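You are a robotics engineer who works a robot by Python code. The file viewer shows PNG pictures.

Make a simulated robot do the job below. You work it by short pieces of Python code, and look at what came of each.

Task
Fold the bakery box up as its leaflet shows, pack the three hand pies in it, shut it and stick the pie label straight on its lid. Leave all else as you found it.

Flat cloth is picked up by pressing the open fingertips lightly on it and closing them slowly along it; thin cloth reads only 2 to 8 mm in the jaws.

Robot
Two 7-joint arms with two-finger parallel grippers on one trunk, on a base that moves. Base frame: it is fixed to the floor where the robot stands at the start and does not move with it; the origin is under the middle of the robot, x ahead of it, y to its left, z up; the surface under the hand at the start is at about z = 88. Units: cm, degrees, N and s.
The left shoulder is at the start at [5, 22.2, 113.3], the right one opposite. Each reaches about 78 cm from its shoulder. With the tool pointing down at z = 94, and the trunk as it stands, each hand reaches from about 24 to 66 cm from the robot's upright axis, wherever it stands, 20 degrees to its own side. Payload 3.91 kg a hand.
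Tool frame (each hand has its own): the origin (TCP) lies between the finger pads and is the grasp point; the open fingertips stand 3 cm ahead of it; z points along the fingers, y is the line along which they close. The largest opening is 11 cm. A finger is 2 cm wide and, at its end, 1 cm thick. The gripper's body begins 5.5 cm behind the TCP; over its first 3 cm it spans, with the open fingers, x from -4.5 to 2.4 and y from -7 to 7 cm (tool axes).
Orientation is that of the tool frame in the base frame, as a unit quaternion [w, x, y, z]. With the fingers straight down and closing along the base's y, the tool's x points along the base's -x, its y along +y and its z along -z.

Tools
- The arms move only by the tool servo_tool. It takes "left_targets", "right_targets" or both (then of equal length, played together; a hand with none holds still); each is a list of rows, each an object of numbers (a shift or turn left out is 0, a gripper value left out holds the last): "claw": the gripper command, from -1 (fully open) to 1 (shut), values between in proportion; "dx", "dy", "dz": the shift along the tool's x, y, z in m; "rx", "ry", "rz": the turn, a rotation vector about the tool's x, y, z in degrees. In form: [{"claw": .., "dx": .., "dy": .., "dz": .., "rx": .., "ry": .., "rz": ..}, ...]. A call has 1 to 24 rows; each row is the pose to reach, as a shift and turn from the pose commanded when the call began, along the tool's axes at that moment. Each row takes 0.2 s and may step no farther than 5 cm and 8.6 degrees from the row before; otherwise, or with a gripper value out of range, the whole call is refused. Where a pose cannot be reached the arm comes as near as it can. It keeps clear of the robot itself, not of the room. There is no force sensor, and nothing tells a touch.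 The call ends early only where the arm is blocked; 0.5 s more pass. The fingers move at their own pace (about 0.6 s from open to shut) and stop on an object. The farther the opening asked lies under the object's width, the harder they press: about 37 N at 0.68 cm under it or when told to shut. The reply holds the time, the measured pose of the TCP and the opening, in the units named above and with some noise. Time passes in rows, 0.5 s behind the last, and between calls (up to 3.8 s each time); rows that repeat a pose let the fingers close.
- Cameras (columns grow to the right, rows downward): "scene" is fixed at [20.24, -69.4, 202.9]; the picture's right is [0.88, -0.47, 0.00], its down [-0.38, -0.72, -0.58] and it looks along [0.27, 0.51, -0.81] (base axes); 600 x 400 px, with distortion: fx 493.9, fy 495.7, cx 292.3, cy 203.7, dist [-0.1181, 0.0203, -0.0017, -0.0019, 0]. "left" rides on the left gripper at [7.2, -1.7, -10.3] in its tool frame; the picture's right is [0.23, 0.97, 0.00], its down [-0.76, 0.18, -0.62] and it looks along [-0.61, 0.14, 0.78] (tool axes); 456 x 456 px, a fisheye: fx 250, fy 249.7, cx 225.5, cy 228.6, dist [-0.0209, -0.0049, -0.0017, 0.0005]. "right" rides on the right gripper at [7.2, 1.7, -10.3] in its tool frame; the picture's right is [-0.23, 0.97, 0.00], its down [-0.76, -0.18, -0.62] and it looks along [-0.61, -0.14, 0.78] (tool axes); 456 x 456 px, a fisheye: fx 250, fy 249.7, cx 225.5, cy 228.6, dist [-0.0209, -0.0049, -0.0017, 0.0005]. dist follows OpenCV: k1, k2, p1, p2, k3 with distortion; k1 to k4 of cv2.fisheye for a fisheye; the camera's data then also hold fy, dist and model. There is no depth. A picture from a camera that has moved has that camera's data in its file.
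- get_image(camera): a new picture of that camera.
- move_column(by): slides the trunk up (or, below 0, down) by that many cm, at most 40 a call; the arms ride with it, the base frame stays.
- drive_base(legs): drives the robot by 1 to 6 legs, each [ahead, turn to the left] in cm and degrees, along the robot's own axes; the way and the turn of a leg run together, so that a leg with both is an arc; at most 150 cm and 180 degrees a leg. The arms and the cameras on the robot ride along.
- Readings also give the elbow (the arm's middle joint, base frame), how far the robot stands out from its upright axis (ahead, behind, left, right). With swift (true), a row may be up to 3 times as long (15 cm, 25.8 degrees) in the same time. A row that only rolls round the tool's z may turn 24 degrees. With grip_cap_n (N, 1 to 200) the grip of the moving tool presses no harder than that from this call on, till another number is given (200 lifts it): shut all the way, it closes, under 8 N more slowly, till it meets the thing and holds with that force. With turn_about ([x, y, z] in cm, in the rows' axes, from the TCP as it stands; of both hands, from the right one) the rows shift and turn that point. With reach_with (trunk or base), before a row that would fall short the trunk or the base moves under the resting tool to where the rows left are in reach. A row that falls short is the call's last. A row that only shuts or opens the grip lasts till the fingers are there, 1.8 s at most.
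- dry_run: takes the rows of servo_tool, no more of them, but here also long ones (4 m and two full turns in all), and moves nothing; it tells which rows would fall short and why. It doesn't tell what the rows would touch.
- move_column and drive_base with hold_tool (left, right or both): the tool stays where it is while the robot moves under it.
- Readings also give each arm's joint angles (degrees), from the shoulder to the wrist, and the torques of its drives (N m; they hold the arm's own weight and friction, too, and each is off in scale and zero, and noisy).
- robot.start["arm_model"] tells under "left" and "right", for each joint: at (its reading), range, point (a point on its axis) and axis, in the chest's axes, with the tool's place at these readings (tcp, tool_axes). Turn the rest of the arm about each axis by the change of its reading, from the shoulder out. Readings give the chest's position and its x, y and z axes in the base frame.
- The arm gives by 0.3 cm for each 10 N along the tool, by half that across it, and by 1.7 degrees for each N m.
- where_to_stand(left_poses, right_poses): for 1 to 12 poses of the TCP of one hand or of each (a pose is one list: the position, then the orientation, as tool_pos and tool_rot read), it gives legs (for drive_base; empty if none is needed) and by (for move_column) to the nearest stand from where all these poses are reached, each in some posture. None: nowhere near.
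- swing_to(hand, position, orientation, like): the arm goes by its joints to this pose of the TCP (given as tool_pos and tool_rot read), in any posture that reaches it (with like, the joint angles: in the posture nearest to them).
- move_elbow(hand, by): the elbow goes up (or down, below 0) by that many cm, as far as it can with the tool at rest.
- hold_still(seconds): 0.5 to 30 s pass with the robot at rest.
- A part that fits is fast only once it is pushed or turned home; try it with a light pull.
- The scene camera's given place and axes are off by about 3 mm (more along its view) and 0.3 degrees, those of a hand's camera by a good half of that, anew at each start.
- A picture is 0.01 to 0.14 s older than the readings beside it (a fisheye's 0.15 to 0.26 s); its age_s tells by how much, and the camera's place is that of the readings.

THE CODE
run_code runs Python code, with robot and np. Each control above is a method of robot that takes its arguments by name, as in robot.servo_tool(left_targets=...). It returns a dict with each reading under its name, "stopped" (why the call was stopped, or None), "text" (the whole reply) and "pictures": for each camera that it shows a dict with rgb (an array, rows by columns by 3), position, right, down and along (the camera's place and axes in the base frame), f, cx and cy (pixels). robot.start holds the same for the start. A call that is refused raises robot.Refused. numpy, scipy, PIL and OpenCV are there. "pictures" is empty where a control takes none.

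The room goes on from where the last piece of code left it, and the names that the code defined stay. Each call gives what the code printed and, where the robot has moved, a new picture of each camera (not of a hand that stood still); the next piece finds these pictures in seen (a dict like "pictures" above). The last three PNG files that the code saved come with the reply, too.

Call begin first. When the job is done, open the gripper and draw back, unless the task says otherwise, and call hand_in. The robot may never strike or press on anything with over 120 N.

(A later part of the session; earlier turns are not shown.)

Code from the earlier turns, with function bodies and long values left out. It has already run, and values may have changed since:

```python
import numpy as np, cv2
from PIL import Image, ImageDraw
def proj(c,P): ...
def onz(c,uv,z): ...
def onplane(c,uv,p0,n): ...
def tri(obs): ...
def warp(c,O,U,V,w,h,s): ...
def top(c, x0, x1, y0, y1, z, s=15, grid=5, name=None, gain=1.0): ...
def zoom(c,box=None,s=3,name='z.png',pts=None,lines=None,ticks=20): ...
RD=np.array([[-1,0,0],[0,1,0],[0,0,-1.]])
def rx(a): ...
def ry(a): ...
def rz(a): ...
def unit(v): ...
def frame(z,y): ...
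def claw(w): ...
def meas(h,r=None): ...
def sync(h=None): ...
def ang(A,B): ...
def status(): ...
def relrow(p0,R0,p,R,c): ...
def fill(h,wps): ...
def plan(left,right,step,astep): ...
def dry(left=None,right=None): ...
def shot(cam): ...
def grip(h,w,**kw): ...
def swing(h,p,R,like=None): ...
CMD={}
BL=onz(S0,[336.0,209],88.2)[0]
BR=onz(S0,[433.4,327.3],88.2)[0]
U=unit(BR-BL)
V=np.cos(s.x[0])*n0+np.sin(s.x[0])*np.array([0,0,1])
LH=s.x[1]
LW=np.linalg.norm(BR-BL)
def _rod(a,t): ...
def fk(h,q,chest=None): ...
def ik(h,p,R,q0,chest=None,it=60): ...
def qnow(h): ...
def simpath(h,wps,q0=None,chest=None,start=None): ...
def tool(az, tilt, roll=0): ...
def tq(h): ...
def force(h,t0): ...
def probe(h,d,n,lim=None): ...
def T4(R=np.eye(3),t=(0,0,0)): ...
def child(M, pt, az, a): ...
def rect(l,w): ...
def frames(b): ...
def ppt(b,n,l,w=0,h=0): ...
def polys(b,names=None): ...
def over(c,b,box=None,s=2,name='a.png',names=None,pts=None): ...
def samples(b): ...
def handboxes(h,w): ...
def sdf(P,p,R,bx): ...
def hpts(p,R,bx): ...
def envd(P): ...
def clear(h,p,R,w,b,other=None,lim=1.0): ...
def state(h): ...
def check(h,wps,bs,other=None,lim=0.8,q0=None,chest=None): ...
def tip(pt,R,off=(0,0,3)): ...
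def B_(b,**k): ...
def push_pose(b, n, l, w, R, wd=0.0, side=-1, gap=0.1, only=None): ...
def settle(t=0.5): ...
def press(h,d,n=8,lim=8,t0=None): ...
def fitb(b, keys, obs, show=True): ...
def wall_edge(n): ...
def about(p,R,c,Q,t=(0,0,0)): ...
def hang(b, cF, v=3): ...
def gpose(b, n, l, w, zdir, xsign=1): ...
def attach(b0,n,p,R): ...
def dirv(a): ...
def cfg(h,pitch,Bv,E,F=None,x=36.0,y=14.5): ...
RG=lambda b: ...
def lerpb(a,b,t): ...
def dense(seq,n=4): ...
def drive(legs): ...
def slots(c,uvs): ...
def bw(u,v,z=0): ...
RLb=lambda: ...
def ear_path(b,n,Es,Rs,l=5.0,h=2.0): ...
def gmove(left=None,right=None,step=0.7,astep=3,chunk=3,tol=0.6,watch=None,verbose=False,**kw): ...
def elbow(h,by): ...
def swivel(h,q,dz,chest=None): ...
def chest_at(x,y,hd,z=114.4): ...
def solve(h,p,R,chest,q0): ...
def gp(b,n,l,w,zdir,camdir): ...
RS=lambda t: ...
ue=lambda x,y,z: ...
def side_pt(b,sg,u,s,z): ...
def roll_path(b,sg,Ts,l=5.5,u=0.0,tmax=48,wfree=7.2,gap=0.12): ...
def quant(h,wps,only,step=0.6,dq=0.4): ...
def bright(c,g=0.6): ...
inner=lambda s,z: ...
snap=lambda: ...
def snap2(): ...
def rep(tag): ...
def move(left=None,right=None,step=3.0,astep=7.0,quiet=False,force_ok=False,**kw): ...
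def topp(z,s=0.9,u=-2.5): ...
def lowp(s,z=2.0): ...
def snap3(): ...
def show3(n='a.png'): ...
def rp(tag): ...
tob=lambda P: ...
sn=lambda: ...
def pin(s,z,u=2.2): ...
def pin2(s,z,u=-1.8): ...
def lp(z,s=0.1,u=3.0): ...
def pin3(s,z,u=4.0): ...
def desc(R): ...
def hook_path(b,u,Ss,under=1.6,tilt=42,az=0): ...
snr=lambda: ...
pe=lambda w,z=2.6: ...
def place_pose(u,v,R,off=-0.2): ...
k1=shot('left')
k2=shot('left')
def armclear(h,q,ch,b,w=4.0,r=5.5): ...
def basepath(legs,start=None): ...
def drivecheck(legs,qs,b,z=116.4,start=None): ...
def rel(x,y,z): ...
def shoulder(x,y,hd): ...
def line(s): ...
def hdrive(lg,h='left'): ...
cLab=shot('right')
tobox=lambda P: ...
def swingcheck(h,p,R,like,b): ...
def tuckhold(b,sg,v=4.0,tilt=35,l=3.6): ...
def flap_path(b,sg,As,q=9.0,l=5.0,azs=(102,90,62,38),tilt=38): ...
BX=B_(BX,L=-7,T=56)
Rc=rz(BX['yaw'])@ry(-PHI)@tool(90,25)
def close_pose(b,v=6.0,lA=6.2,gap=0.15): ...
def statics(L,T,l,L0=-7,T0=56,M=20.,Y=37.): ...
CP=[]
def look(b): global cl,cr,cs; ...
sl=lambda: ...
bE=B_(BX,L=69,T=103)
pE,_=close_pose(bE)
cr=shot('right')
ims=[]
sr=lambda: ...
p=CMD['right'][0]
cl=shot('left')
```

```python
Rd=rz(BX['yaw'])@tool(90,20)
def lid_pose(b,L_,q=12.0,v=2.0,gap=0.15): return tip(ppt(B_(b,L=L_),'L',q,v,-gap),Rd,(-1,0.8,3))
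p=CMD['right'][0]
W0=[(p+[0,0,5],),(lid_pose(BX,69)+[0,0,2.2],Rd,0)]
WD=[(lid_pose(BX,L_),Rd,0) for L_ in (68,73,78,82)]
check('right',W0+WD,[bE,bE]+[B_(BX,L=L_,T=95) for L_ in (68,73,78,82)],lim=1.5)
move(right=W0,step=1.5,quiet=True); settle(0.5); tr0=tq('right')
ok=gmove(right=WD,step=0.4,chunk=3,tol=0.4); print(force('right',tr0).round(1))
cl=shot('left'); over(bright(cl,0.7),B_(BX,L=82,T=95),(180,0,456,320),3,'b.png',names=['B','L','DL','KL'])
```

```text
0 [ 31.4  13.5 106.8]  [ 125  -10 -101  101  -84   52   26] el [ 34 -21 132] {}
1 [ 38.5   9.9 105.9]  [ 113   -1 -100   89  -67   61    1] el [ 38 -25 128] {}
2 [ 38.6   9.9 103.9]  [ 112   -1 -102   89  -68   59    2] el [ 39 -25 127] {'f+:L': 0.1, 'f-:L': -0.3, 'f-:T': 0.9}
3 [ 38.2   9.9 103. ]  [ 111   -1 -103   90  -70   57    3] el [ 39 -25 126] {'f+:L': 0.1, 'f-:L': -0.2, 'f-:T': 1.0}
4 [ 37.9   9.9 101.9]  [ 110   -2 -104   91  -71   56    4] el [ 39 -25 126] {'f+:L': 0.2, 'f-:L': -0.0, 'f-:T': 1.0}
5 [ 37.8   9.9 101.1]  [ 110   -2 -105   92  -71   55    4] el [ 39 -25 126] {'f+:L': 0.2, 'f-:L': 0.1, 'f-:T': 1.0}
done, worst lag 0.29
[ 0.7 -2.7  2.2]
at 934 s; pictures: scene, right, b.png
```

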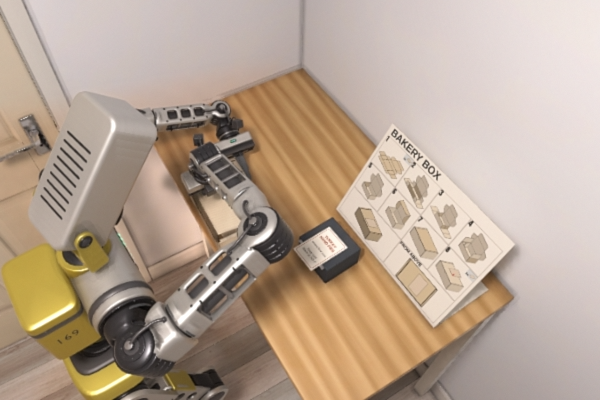

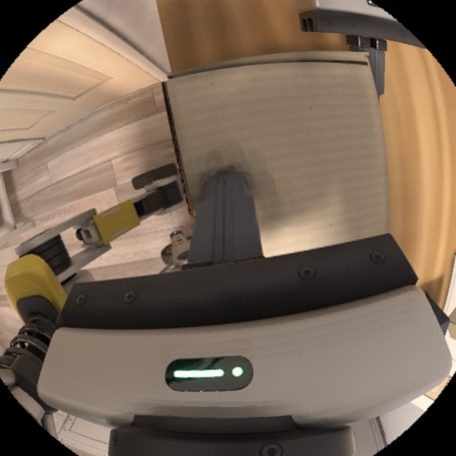

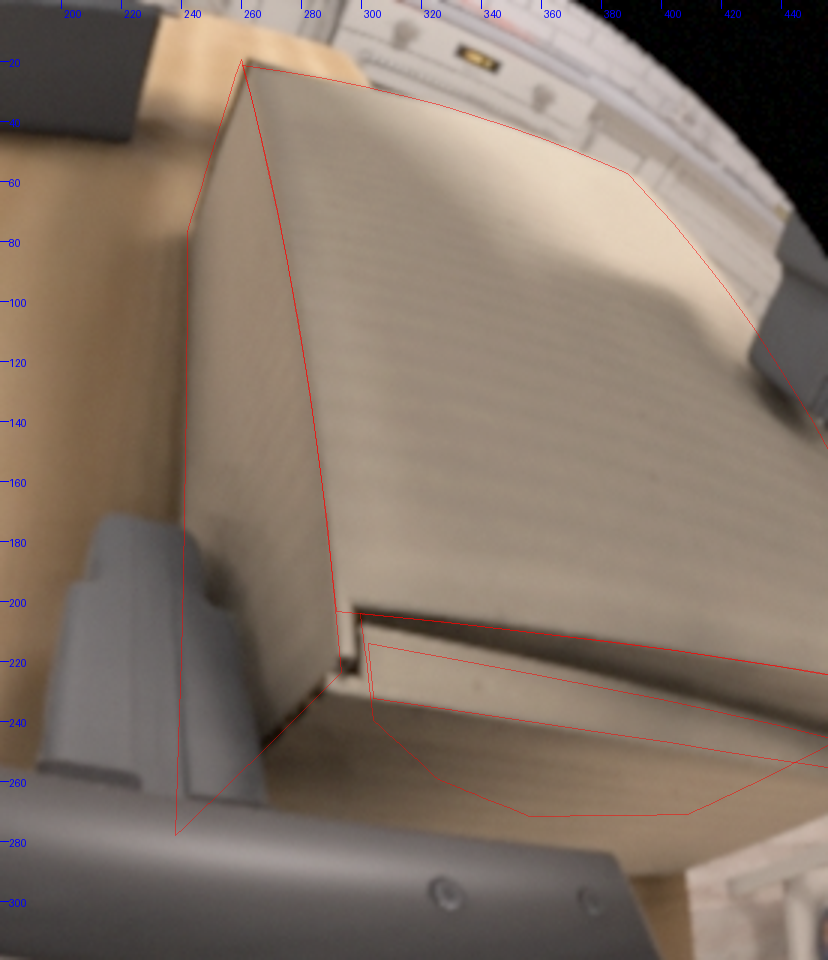

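```python
for L_ in (85,87.5,89.5,90.7):
    move(right=[(lid_pose(BX,L_),Rd,0)],step=0.3,quiet=True); F=force('right',tr0); print(L_,F.round(1),(meas('right')[0]-CMD['right'][0]).round(2))
    if F[2]>9: break
settle(8)
c1=shot('left')
move(right=[(CMD['right'][0]+[0,0,1],),(CMD['right'][0]+[0,0,4],)],step=0.5,quiet=True); settle(2)
c2=shot('left')
bS=B_(BX,L=90.4,T=90)
Image.fromarray(np.hstack([np.array(over(bright(c,0.7),bS,(230,0,456,300),2.6,None,names=['L','KL'])) for c in (c1,c2)])).save('b.png')
```

```text
85 [0.7 0.8 1.3] [-0.15  0.18 -0.02]
87.5 [-0.1 -0.8  2.5] [-0.03  0.04  0.06]
89.5 [-0.1 -0.7  3.2] [-0.02  0.15  0.11]
90.7 [ 0.5 -1.3  2.5] [-0.05  0.1   0.08]
at 949 s; pictures: scene, right, b.png
```

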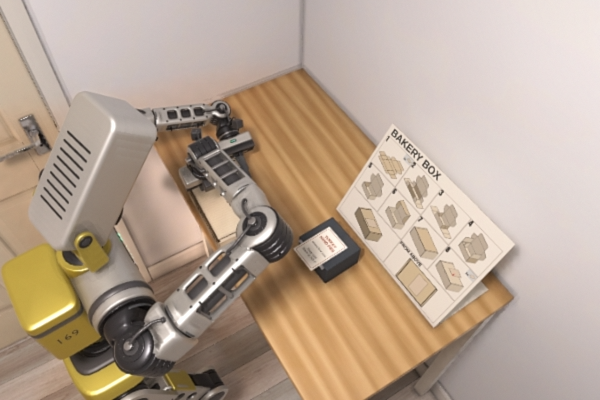

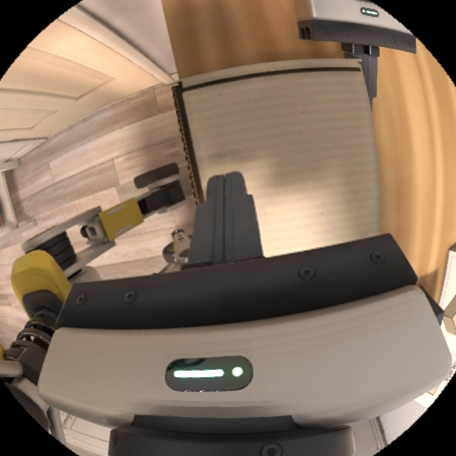

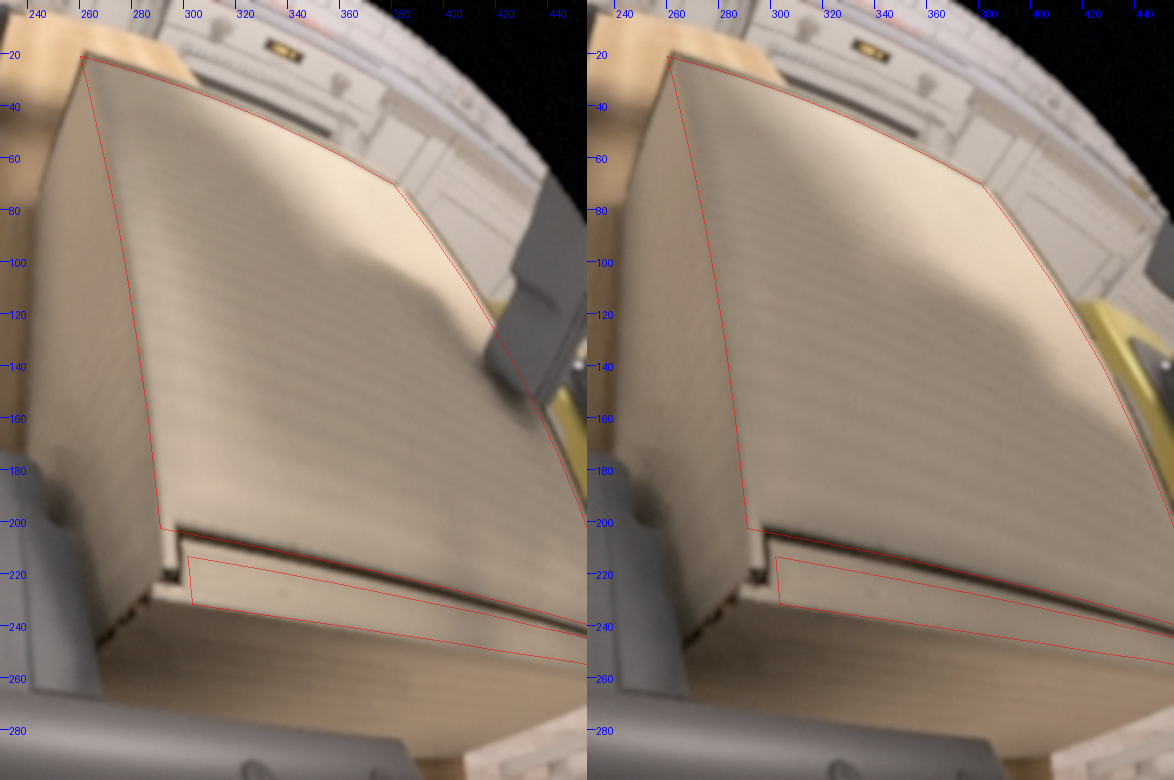

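```python
BX=bS
p=CMD['left'][0]
WL=[(p+[1.3,1.5,1],),([52.5,24.5,99],),([46,26,106],tool(-88,35),6)]
check('left',WL,BX,lim=2)
WR=[([39,4,110],None,0),([42,-12,110],rz(-45)@RD,6),([44,-17,106],rz(4)@RD,10)]
check('right',WR,BX,other=(np.array([46,26,106.]),tool(-88,35),6),lim=3)
move(left=WL,step=1.5,quiet=True)
move(right=WR,step=2.5); settle(0.6)
cr=shot('right'); cl=shot('left')
zoom(cr,(100,60,360,300),3.6,'a.png'); over(cl,BX,None,2,'b.png',names=['L','KL','KR','F','SL'])
top(cLab,46,68,-26,-8,97.2,s=40,grid=2,name='c.png')
```

```text
0 [53.1 19.  93. ]  [  68   42  -77   50  -37   86 -101] el [ 25  34 108] {'f+:B': 1.5, 'f+:EBL': 1.5, 'f+:SL': 1.5, 'f+:IL': 1.9}
1 [52.5 24.5 99. ]  [ 74  45 -76  45 -37  96 -99] el [ 25  35 111] {}
2 [ 46.  26. 106.]  [ 91  64 -81  82 -57  90 -74] el [ 17  40 117] {}
0 [ 39.   4. 110.]  [117  11 -96  98 -64  66   0] el [ 38 -31 129] {}
1 [ 42. -12. 110.]  [117  29 -96 107 -66  90 -51] el [ 37 -40 128] {}
2 [ 44. -17. 106.]  [ 109   39  -95  111  -74   91 -104] el [ 37 -45 124] {}
left p [ 45.96  26.06 105.95] err [-0.04  0.06 -0.05] ang 0.3 w 6.0 q [90.8, 63.7, -80.8, 82.6, -57.3, 90.5, -73.4] elb [17.19, 40.25, 116.59]
right p [ 43.93 -16.92 105.84] err [-0.07  0.08 -0.16] ang 0.3 w 9.99 q [109.0, 38.3, -95.4, 111.1, -73.8, 90.9, -104.4] elb [36.98, -44.66, 124.03]
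t 956.3 chest [3.77, -9.77, 116.13] stopped None
at 957 s; pictures: scene, right, left, a.png, b.png, c.png
```

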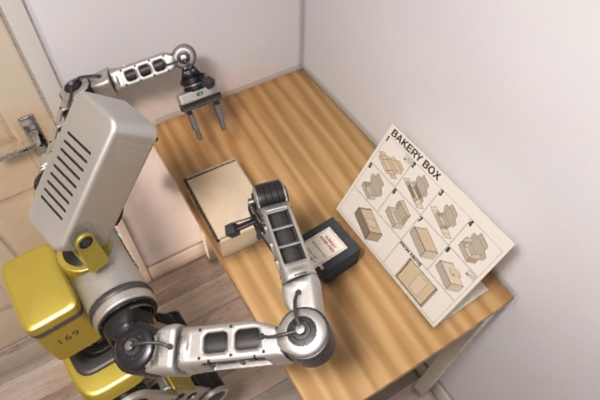

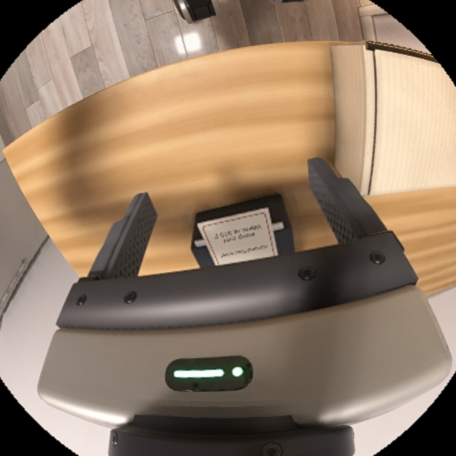

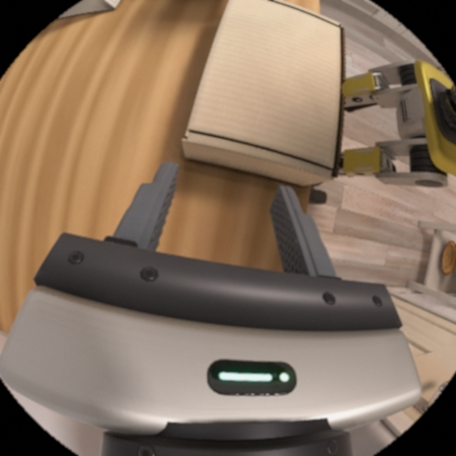

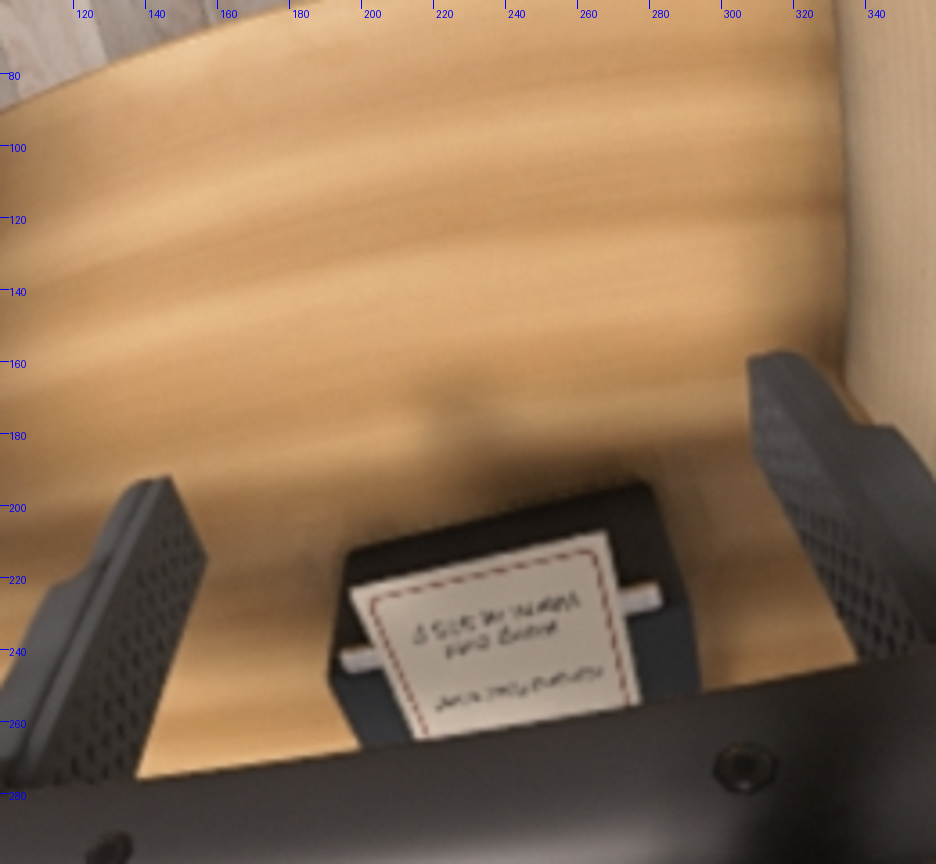

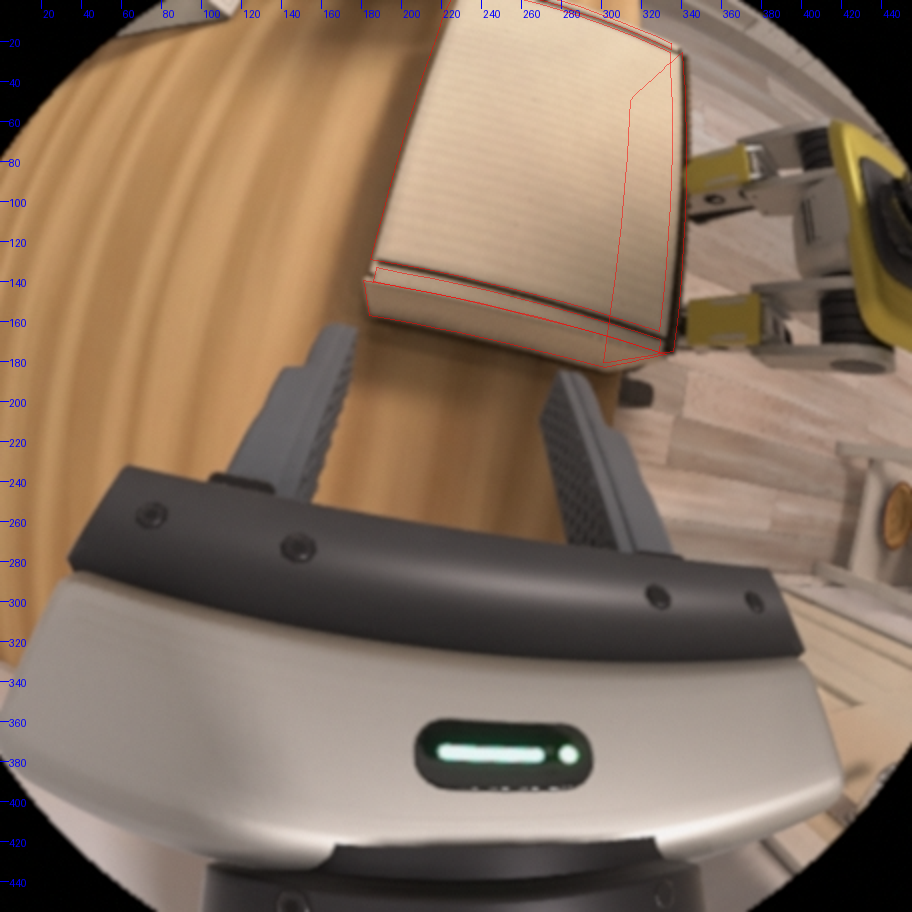

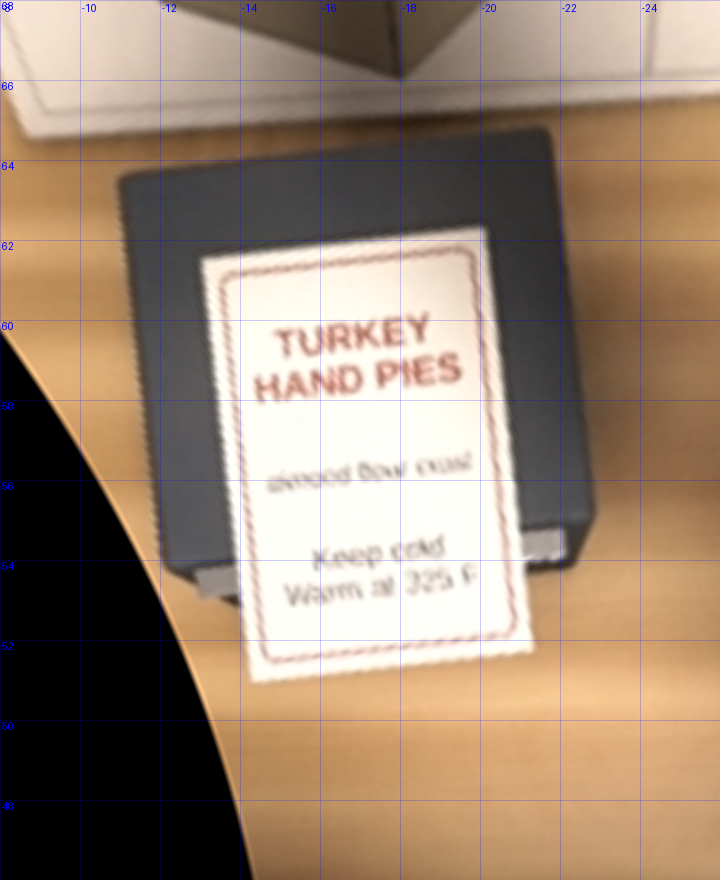

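```python
uvL=proj(cLab,[[51.0,-14.3,97.2],[51.75,-21.35,97.2],[62.35,-20.1,97.2],[61.55,-13.0,97.2]])
print(tri([(cLab,uvL[0]),(cr,(268,207))]),tri([(cLab,uvL[1]),(cr,(196,223.5))]))
crA=cr
WR=[([44,-26,108],tool(90,30),10),([51,-30,101],tool(92,70),10),([52,-31,97],tool(94,100),10.5)]
check('right',WR,BX,lim=4)
```

```text
(array([ 51.13939428, -13.72900626,  95.25652856]), [0.7128546228330189, 0.8123727705543132]) (array([ 51.92548072, -21.35840269,  95.45232433]), [0.4313892813540019, 0.4431225063784597])
0 [ 44. -26. 108.]  [111  72 -97 118 -60  74 -38] el [ 26 -57 120] {}
1 [ 51. -30. 101.]  [ 84  74 -98  90 -17  64 -97] el [ 25 -58 115] {}
2 [ 52. -31.  97.]  [  63   61  -95   68   13   86 -123] el [ 29 -54 109] {'bump:table': 2.2, 'wrist:table': 0.7}
at 957 s; pictures: none, as the robot has not moved
```

```python
Rlf=rz(0)@ry(-12)@RD
WR=[([52,-30,110],Rlf,11),([66,-31,106],Rlf,11)]
check('right',WR,BX,lim=5)
move(right=WR,step=2.5); settle(0.6)
cf=shot('right'); print(BL,BR,U,V,LH,LW)
zoom(cf,None,2,'a.png')
```

```text
0 [ 52. -30. 110.]  [ 114   57  -96  106  -84   93 -124] el [ 31 -53 123] {}
1 [ 66. -31. 106.]  [ 104   40  -98   67  -87   85 -146] el [ 37 -45 122] {}
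left p [ 45.94  26.05 105.96] err [-0.06  0.05 -0.04] ang 0.2 w 6.0 q [90.9, 63.7, -80.8, 82.5, -57.2, 90.6, -73.4] elb [17.36, 40.32, 116.6]
right p [ 65.7  -30.99 106.07] err [-0.3   0.01  0.07] ang 0.4 w 10.99 q [104.3, 40.2, -98.3, 67.6, -87.2, 85.2, -145.2] elb [36.83, -45.58, 121.47]
t 960.0 chest [3.8, -9.63, 115.98] stopped None
[69.05066306 -4.2390559  88.2       ] [ 72.08533484 -46.13920116  88.2       ] [ 0.07223707 -0.99738749  0.        ] [0.49970436 0.03619173 0.86543961] 30.16885283572248 42.009896521923956
at 961 s; pictures: scene, right, a.png
```

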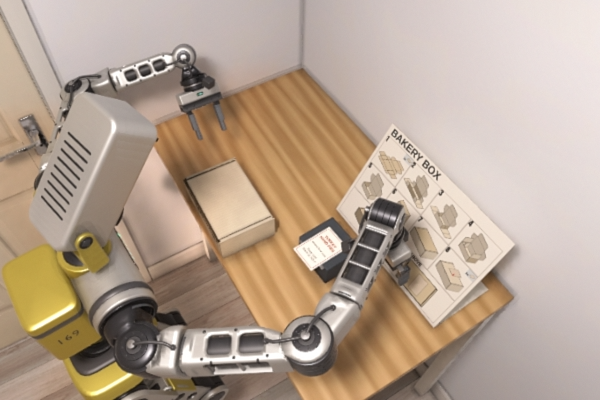

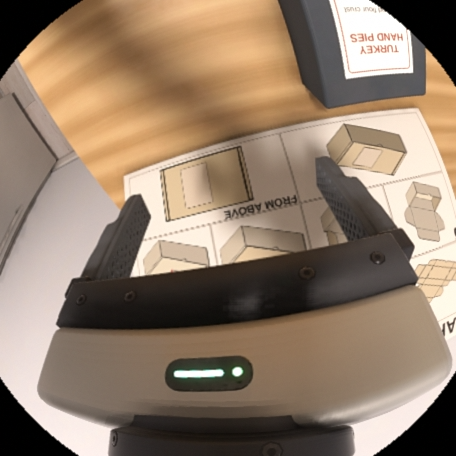

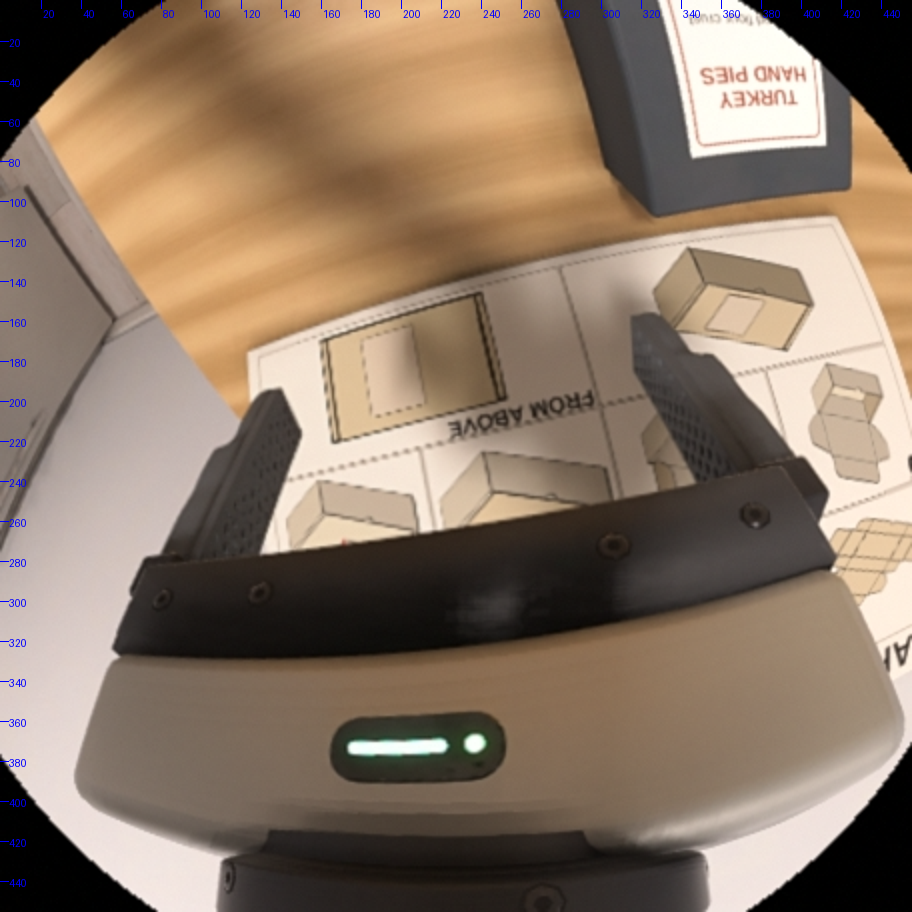

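```python
s_=60
im=warp(cf,BL+U*26+V*11,U,-V,16,11,s_); d=Image.fromarray(im); dr=ImageDraw.Draw(d)
for i in range(0,16*s_,s_): dr.line([(i,0),(i,8)],fill=(0,0,255)); dr.text((i+2,8),str(i),fill=(0,0,255))
for j in range(0,11*s_,s_): dr.line([(0,j),(8,j)],fill=(0,0,255)); dr.text((9,j),str(j),fill=(0,0,255))
d.save('a.png')
Image.fromarray(warp(cf,BL+U*2+V*11,U,-V,20,11,48)).save('b.png')
print(tri([(cLab,uvL[2]),(cf,(345,77.5))]),tri([(cLab,uvL[3]),(cf,(412,71.5))]))
```

```text
(array([ 63.12160208, -20.062158  ,  95.75788388]), [0.2556146731944767, 0.3577207773876639]) (array([ 62.36452572, -12.49200108,  95.54454007]), [0.14704420619263384, 0.18078110805526748])
at 961 s; pictures: a.png, b.png
```

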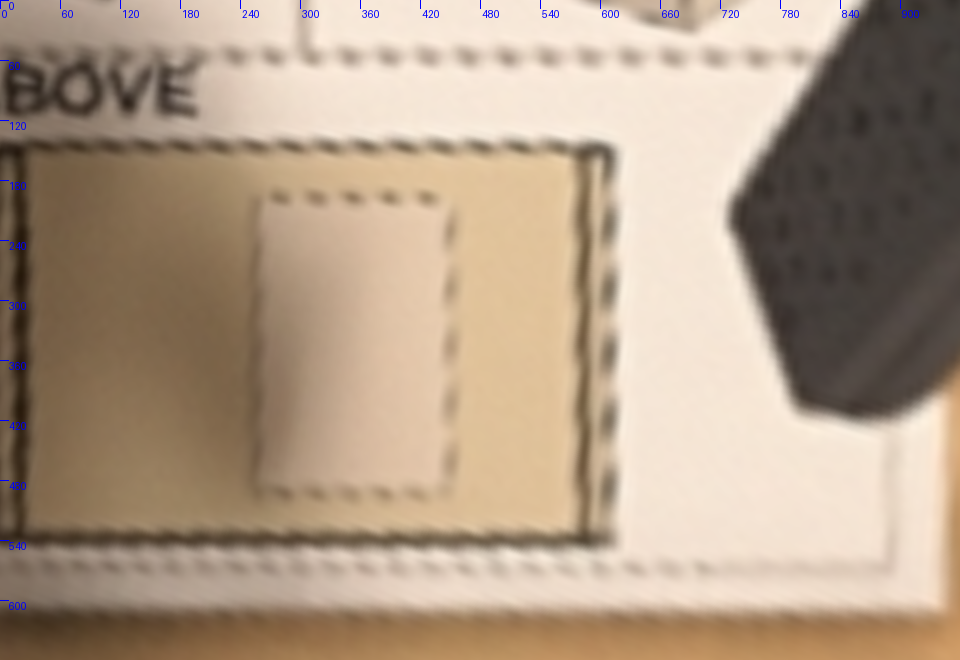

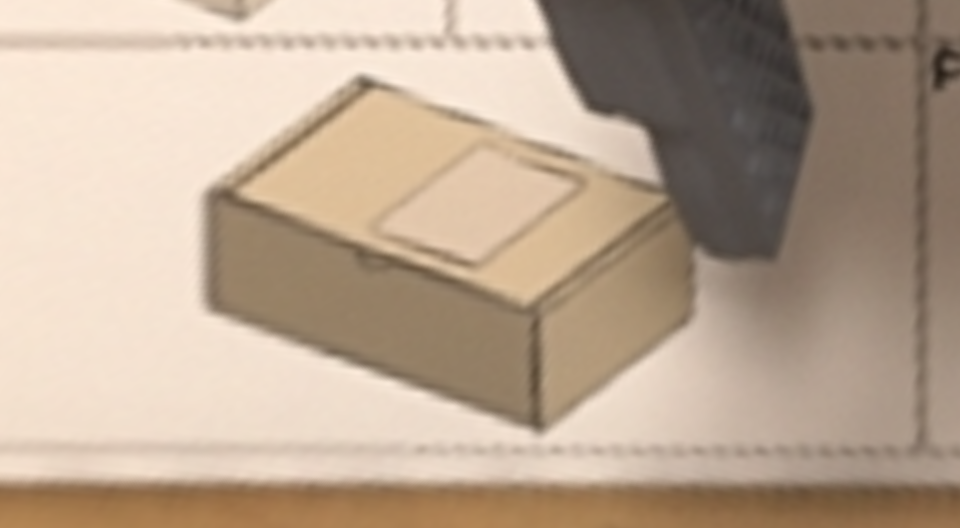

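```python
print('trolley',tri([(k1,(328,177)),(k2,(338,200))]),tri([(k1,(396,102)),(k2,(420,123))]))
LF0=np.array([51.53,-17.55,95.35]); LYAW=6.45
def Rlab(yaw,tilt,side):
    z=rz(yaw)@ry(tilt)@[1,0,0]; x=side*(rz(yaw)@[0,1,0]); return np.stack([x,np.cross(z,x),z],1)
for bx_ in (3.7,-6):
  ch=chest_at(bx_,-9.8+(bx_-3.7)*0.128,7.3,116.1)
  for side in (1,-1):
    for like in ([110,45,-100,110,-140,60,20],[20,30,0,110,0,20,0],[40,60,-40,110,-60,60,-90],[20,40,-20,110,90,40,-90]):
        R=Rlab(LYAW,12,side); q,e,el=solve('right',tip(LF0+rz(LYAW)@[1.6,0,0],R),R,ch,like)
        R2_=Rlab(BX['yaw'],12,side); q2,e2,el2=solve('right',tip(bw(-4.1,-2,9.3),R2_),R2_,ch,q)
        print(bx_,side,'e %.1f'%e,q.round(),el.round(),'| e %.1f'%e2,q2.round(),el2.round())
```

```text
trolley (array([-83.93719265,   1.4715423 ,  18.04156893]), [0.7867231478751314, 0.8182590102945181]) (array([-84.81254282,   1.47850775,  85.23783375]), [3.0277553935208097, 3.20185940212006])
3.7 1 e 2.3 [ 110.   10. -147.  129. -164.   98.   59.] [ 40. -32. 125.] | e 2.4 [  96.  -23. -117.  108. -147.  115.   45.] [ 36. -15. 118.]
3.7 1 e 0.0 [-15. -22. -10. 130. -15. -38.  80.] [  5. -20.  89.] | e 0.0 [ -9. -23. -66. 103. -85. -72. 144.] [  6. -18.  90.]
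3.7 1 e 3.3 [ -16.  -23.   -1.  129. -164.   34. -126.] [  4. -20.  89.] | e 10.0 [ -47.  -23.  -45.  113. -164.  -19. -151.] [ -9. -21.  97.]
3.7 1 e 0.0 [ -8.   3. -22. 130. 150.  49. -64.] [ 10. -32.  86.] | e 0.0 [ -9. -23. -66. 103.  95.  72. -36.] [  6. -18.  90.]
3.7 -1 e 7.9 [  70.   49.  -85.  133. -164.   83.  172.] [ 34. -49. 109.] | e 10.5 [  73.  -11.  -91.  108. -164.  115.  172.] [ 38. -20. 108.]
3.7 -1 e 0.0 [  5.  24. -37. 130. -34. -63. -38.] [ 17. -42.  89.] | e 0.0 [  3. -19. -71. 103. -76. -84. -34.] [ 12. -20.  89.]
3.7 -1 e 0.0 [-11.  -6. -17. 130. -26. -44. -76.] [  7. -28.  87.] | e 0.0 [ -9. -23. -66. 103. -85. -72. -36.] [  6. -18.  90.]
3.7 -1 e 0.0 [  62.   45.  -99.  130.  157.   89. -172.] [ 33. -48. 105.] | e 3.9 [  59.  -10. -103.  105.  161.  115. -172.] [ 35. -21. 101.]
-6 1 e 2.4 [ 111.   12. -147.  110. -164.   77.   53.] [ 30. -34. 125.] | e 0.0 [  99.  -23. -124.   93. -146.  103.   43.] [ 26. -16. 119.]
-6 1 e 0.0 [  6. -23.  -1. 111. -14. -38.  80.] [  5. -20.  89.] | e 0.0 [ 11. -23. -56.  93. -69. -73. 145.] [  6. -19.  90.]
-6 1 e 3.6 [   5.  -23.    7.  110. -164.   34. -127.] [  5. -21.  89.] | e 12.3 [ -19.  -23.  -31.  103. -164.   -5. -135.] [ -7. -21.  90.]
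-6 1 e 0.0 [ 10.   0. -17. 111. 156.  46. -67.] [  8. -31.  87.] | e 0.0 [ 11. -23. -56.  93. 111.  73. -35.] [  6. -19.  90.]
-6 -1 e 6.6 [  76.   42.  -90.  112. -164.   69.  172.] [ 27. -48. 110.] | e 8.4 [  76.  -10.  -91.   94. -164.  107.  172.] [ 29. -22. 109.]
-6 -1 e 0.0 [ 23.  24. -40. 111. -25. -58. -34.] [ 15. -42.  91.] | e 0.0 [ 23. -17. -65.  93. -58. -85. -29.] [ 12. -21.  91.]
-6 -1 e 0.0 [ 10.   2. -19. 111. -24. -47. -64.] [  9. -32.  87.] | e 0.0 [ 11. -23. -56.  93. -69. -73. -35.] [  6. -19.  90.]
-6 -1 e 0.1 [  65.   40.  -93.  111.  164.   73. -172.] [ 26. -47. 106.] | e 1.3 [  63.  -10.  -99.   93.  164.  109. -172.] [ 26. -22. 103.]
at 961 s; pictures: none, as the robot has not moved
```

```python
Rg=Rlab(LYAW,12,-1); pg=tip(LF0+rz(LYAW)@[1.6,0,0],Rg)
Rpl=Rlab(BX['yaw'],12,-1); ppl=tip(bw(-4.1,-2,9.3),Rpl)
Rpp=tool(-70,25); ppp=tip(bw(3,-2,8.0),Rpp)
for bx_,by_,hd in ((-5,-11,7.3),(-5,-11,18),(-3,-11,25)):
    ch=chest_at(bx_,by_,hd,116.1)
    q,e,el=solve('right',pg,Rg,ch,[23,35,-45,111,-25,-58,-34]); q2,e2,el2=solve('right',ppl,Rpl,ch,q); q3,e3,el3=solve('left',ppp,Rpp,ch,qnow('left'))
    print(hd,'e %.1f'%e,q.round(),el.round(),'| e %.1f'%e2,q2.round(),el2.round(),'| e %.1f'%e3,q3.round(),el3.round())
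print(clear('right',pg,Rg,2,BX,None,4)); print(clear('right',ppl,Rpl,2,BX,(ppp,Rpp,0),4))
```

```text
7.3 e 0.0 [ 24.  27. -44. 113. -25. -61. -30.] [ 17. -43.  92.] | e 0.0 [ 24. -16. -68.  94. -57. -88. -28.] [ 14. -21.  91.] | e 0.0 [ 90.  39. -90.  86. -77.  69. -33.] [ 19.  32. 116.]
18 e 0.0 [ 15.  39. -36. 122. -27. -66. -24.] [ 19. -45.  93.] | e 0.0 [ 24.  -8. -63. 102. -59. -94. -29.] [ 17. -21.  90.] | e 0.0 [ 90.  21. -90.  71. -74.  70. -40.] [ 17.  29. 116.]
25 e 0.0 [  4.  47. -30. 131. -30. -72. -17.] [ 23. -47.  95.] | e 0.0 [ 21.  -5. -62. 108. -63. -99. -30.] [ 19. -20.  89.] | e 0.0 [ 90.  13. -90.  68. -73.  71. -42.] [ 17.  28. 116.]
{'f+:disp': -2.9, 'f-:disp': -1.1, 'body:table': 3.6}
{'f+:F': -0.2, 'f+:L': -0.4, 'f+:T': 0.0, 'f-:F': 3.3, 'f-:L': 2.4, 'f-:T': 3.0, 'f-:other_f+u': 4.6, 'f-:other_body': 4.2}
at 961 s; pictures: none, as the robot has not moved
```

```python
move(right=[([54,-32,112],rz(-20)@ry(-25)@RD,3)],left=[([49,24,107],tool(-80,30),0)],step=2.5,quiet=True)
legs=[[-9,0],[0,7]]
drivecheck(legs,{'left':qnow('left'),'right':qnow('right')},BX,z=116.1)
drive(legs)
pS=pg-Rg[:,2]*9+[0,-2,8]
q1=swingcheck('right',pS,Rg,[20,35,-40,120,-27,-64,-26],BX)
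q0=qnow('right')
for t in np.linspace(0,1,9):
    p_,R_,pts,axs=fk('right',q0+(q1-q0)*t); print(p_.round(0),'el',pts[3].round(0),R_[:,2].round(1))
```

```text
left {'wall': 7.2, 'h_box': 8.0}
right {}
end [ -5.2 -10.8  14.3]
None [-5.42, -10.81, 14.2]
left p [ 35.46  27.95 106.95] err [0. 0. 0.] ang 0.0 w 0.0 q [93.9, 58.5, -81.7, 82.3, -63.2, 87.7, -61.2] elb [4.47, 39.57, 117.27]
right p [ 47.05 -26.73 111.91] err [0. 0. 0.] ang 0.0 w 3.06 q [117.7, 57.1, -98.7, 109.7, -95.9, 93.8, -102.0] elb [26.44, -50.33, 124.01]
t 965.4 chest [-5.21, -10.87, 116.08] stopped None
[ 24.  43. -39. 144. -17. -87. -31.] e 1.20 [ 20. -47.  96.]
{'table': 10.8, 'h_disp': 7.1}
[ 47. -27. 112.] el [ 27. -50. 124.] [ 0.4 -0.1 -0.9]
[ 43. -15. 108.] el [ 28. -49. 121.] [ 0.3  0.4 -0.9]
[ 37.  -6. 109.] el [ 29. -48. 118.] [ 0.   0.8 -0.7]
[ 33.  -1. 114.] el [ 30. -48. 114.] [-0.1  1.  -0.3]
[ 32.  -0. 119.] el [ 30. -47. 110.] [-0.   1.   0.2]
[ 35.  -3. 122.] el [ 28. -47. 106.] [0.3 0.9 0.4]
[ 40.  -8. 121.] el [ 26. -47. 102.] [0.6 0.6 0.5]
[ 43. -14. 114.] el [ 24. -47.  99.] [0.9 0.4 0.2]
[ 42. -20. 105.] el [ 20. -47.  96.] [ 1.   0.1 -0.2]
at 965 s; pictures: scene, right, left
```

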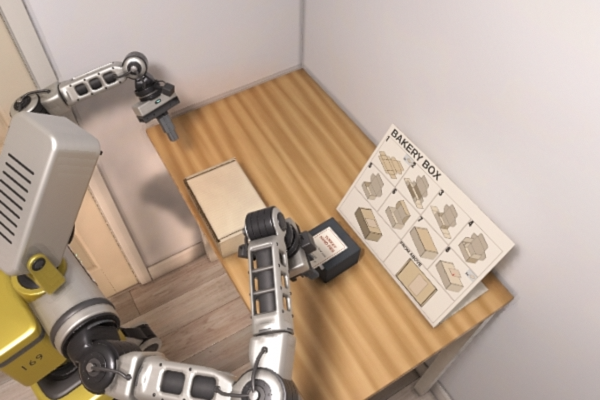

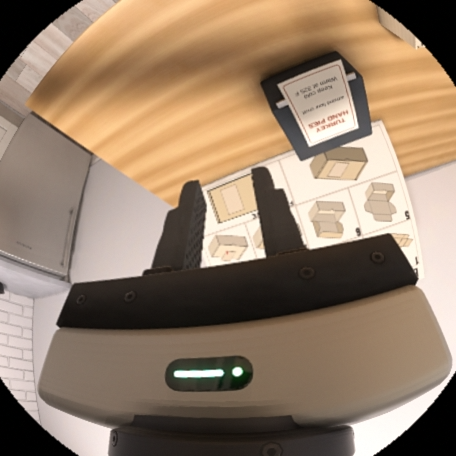

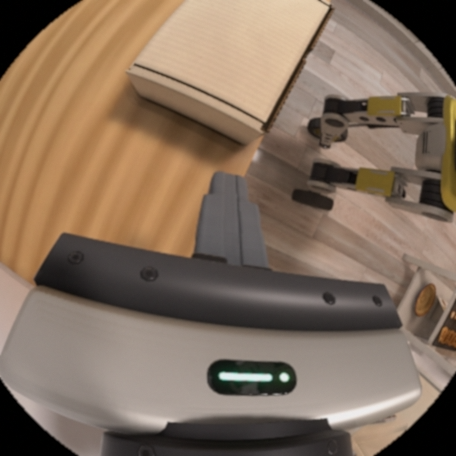

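```python
pS=np.array([50,-18,111.])
q1=swingcheck('right',pS,Rg,[35,35,-45,120,-20,-70,-30],BX)
swing('right',pS,Rg,like=q1)
WR=[(pg-Rg[:,2]*4.5+[0,0,8],Rg,3.0),(pg-Rg[:,2]*4.5,),(pg,)]
check('right',WR,BX,lim=3)
```

```text
[ 42.  38. -37. 130.  -3. -85. -37.] e 0.00 [ 26. -44.  99.]
{'table': 9.0}
left p [ 35.46  27.95 106.95] err [0. 0. 0.] ang 0.0 w 0.0 q [93.8, 58.5, -81.7, 82.3, -63.2, 87.6, -61.2] elb [4.38, 39.79, 117.51]
right p [ 49.93 -17.79 110.87] err [-0.07  0.21 -0.13] ang 0.3 w 3.06 q [74.0, 53.7, -74.7, 129.5, 7.4, -83.7, -9.2] elb [28.87, -48.51, 111.48]
t 969.9 chest [-5.21, -10.87, 116.13] stopped None
0 [ 45.8 -18.2 104.9]  [ 65  54 -81 136  -6 -88  -2] el [ 28 -49 108] {}
1 [ 45.8 -18.2  96.9]  [ 56  53 -88 129 -20 -84   6] el [ 27 -49 105] {'f+:disp': 1.6, 'f-:disp': 1.0}
2 [ 50.2 -17.7  96. ]  [ 58  51 -87 119 -18 -77   7] el [ 27 -48 105] {'f+:disp': -2.8, 'f-:disp': -0.6}
at 970 s; pictures: scene, right
```

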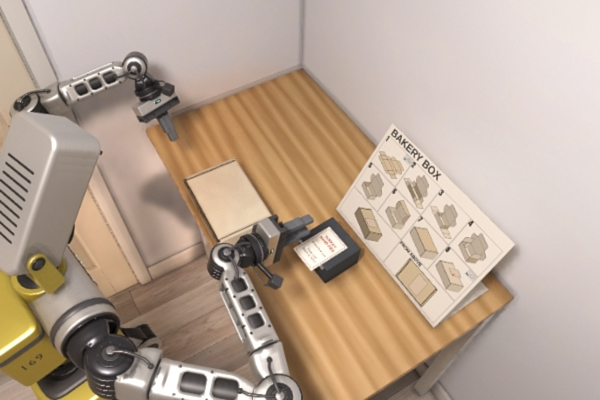

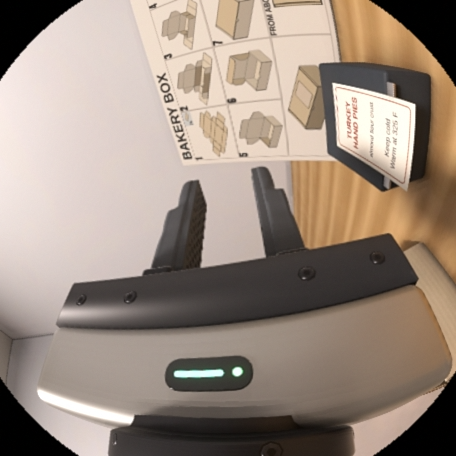

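```python
settle(0.6); g0=shot('right')
move(right=WR[:1],step=1.5,quiet=True); settle(0.6); g1=shot('right')
move(right=WR[1:2],step=1.2); settle(0.6); g2=shot('right')
LC=np.array([[51.14,-13.73,95.3],[51.93,-21.36,95.4],[63.12,-20.06,95.7],[62.36,-12.49,95.6]])
def zl(c,name,pad=25,s=6):
    uv=proj(c,LC); b=(int(uv[:,0].min()-pad),int(uv[:,1].min()-pad),int(uv[:,0].max()+pad),int(uv[:,1].max()+pad)); return zoom(c,b,s,name,pts=LC,ticks=10)
zl(g0,'a.png'); zl(g1,'b.png'); zl(g2,'c.png',pad=40,s=5)
```

```text
left p [ 35.46  27.95 106.96] err [0.   0.   0.01] ang 0.0 w 0.0 q [94.0, 58.5, -81.6, 82.2, -63.1, 87.8, -61.1] elb [4.86, 39.66, 117.3]
right p [ 45.98 -18.13  97.  ] err [0.15 0.06 0.09] ang 0.4 w 3.06 q [57.4, 52.8, -88.9, 128.5, -19.6, -83.8, 5.8] elb [26.92, -48.44, 105.07]
t 974.9 chest [-5.26, -10.93, 115.89] stopped None
at 976 s; pictures: scene, right, a.png, b.png, c.png
```

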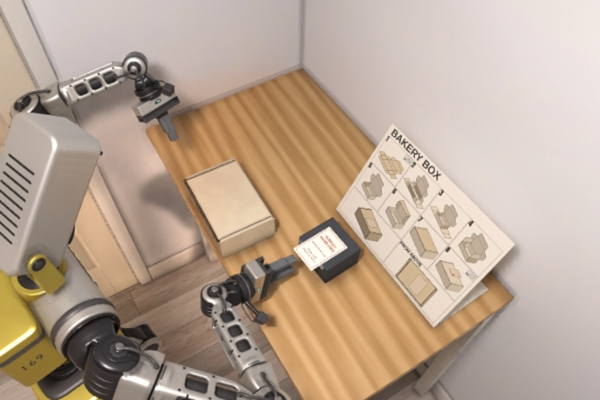

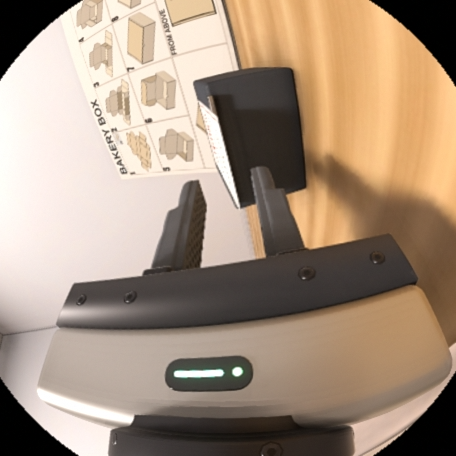

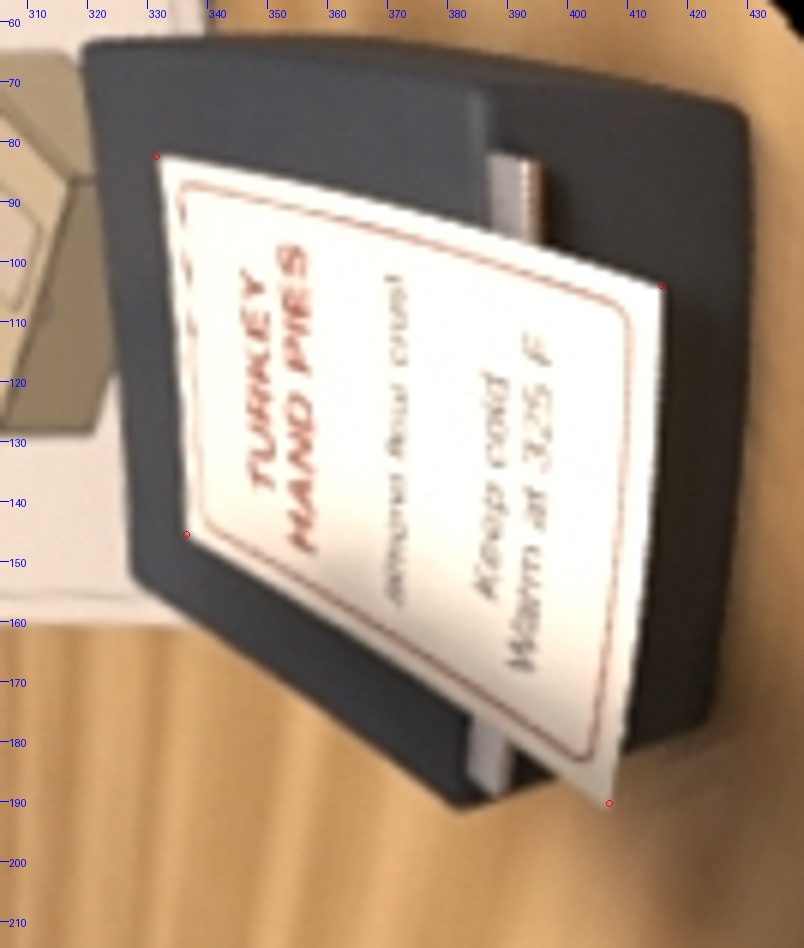

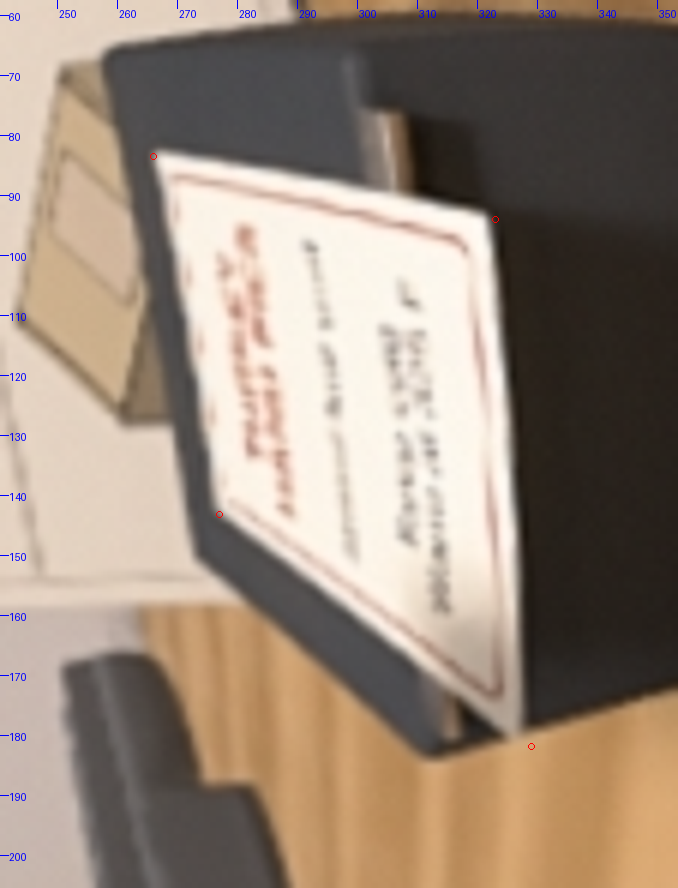

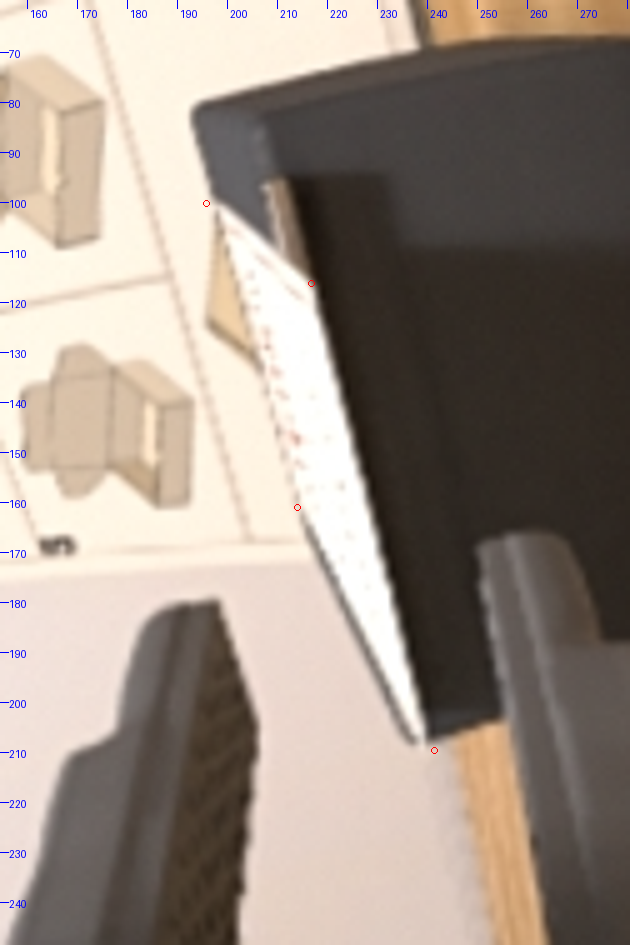

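```python
bar=tri([(g0,(396,83)),(g1,(307.5,75.5)),(g2,(211,95))]); print(bar)
FR=tri([(g0,(416,104)),(g1,(322,93.5)),(g2,(217.5,116.5)),(crA,(196,223.5)),(cLab,uvL[1])]); FL=tri([(g0,(407,191.5)),(g1,(327,181)),(g2,(239.5,208.5)),(crA,(268,207)),(cLab,uvL[0])])
BRr=tri([(g0,(331.5,82.5)),(g1,(266,82.5)),(g2,(197,99.5)),(cf,(345,77.5)),(cLab,uvL[2])]); BLl=tri([(g0,(336.5,146.5)),(g1,(276.5,143)),(cf,(412,71.5)),(cLab,uvL[3])])
for x in (FL,FR,BRr,BLl): print(x[0].round(2),np.round(x[1],1))
LC=np.array([FL[0],FR[0],BRr[0],BLl[0]]); ax_=(LC[2]+LC[3]-LC[0]-LC[1])/2; LYAW=np.degrees(np.arctan2(ax_[1],ax_[0])); LF0=(LC[0]+LC[1])/2; print(LYAW,np.linalg.norm(ax_),np.linalg.norm(LC[0]-LC[1]),'overhang',(bar[0]-LF0)@unit(ax_))
Rg=Rlab(LYAW,4,-1); pg=tip(LF0+rz(LYAW)@[1.5,0,0],Rg)
move(right=[(pg-Rg[:,2]*3.5,Rg,2.4)],step=1,quiet=True)
ok=gmove(right=[(pg,Rg,2.4)],step=0.5,chunk=3,tol=0.35); settle(0.6); status()
g3=shot('right'); zoom(g3,(150,80,320,280),4.5,'a.png',pts=LC,ticks=10)
```

```text
(array([ 54.40780694, -22.30382974,  95.13748069]), [0.5198680273648948, 0.977012580331771, 0.5473506602740222])
[ 51.12 -13.79  95.43] [1.3 1.3 1.3 1.4 0.6]
[ 51.94 -21.36  95.4 ] [0.5 1.1 1.  0.5 0.5]
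[ 63.2  -20.07  95.62] [0.3 0.9 0.7 1.  0.3]
[ 62.31 -12.52  95.67] [0.9 0.4 0.6 0.2]
6.51910736634771 11.301564960374842 7.618996065464227 overhang 2.316024262076057
done, worst lag 0.23
left p [ 35.46  27.95 106.95] err [0. 0. 0.] ang 0.0 w 0.0 q [93.9, 58.5, -81.6, 82.2, -63.2, 87.7, -61.2] elb [4.86, 39.66, 117.3]
right p [ 50.17 -17.65  95.66] err [0.12 0.1  0.03] ang 0.3 w 2.45 q [56.7, 49.4, -90.8, 116.5, -30.0, -78.3, 12.5] elb [27.3, -47.57, 104.61]
t 979.7 chest [-5.35, -10.97, 115.91] stopped None
at 980 s; pictures: scene, right, a.png
```

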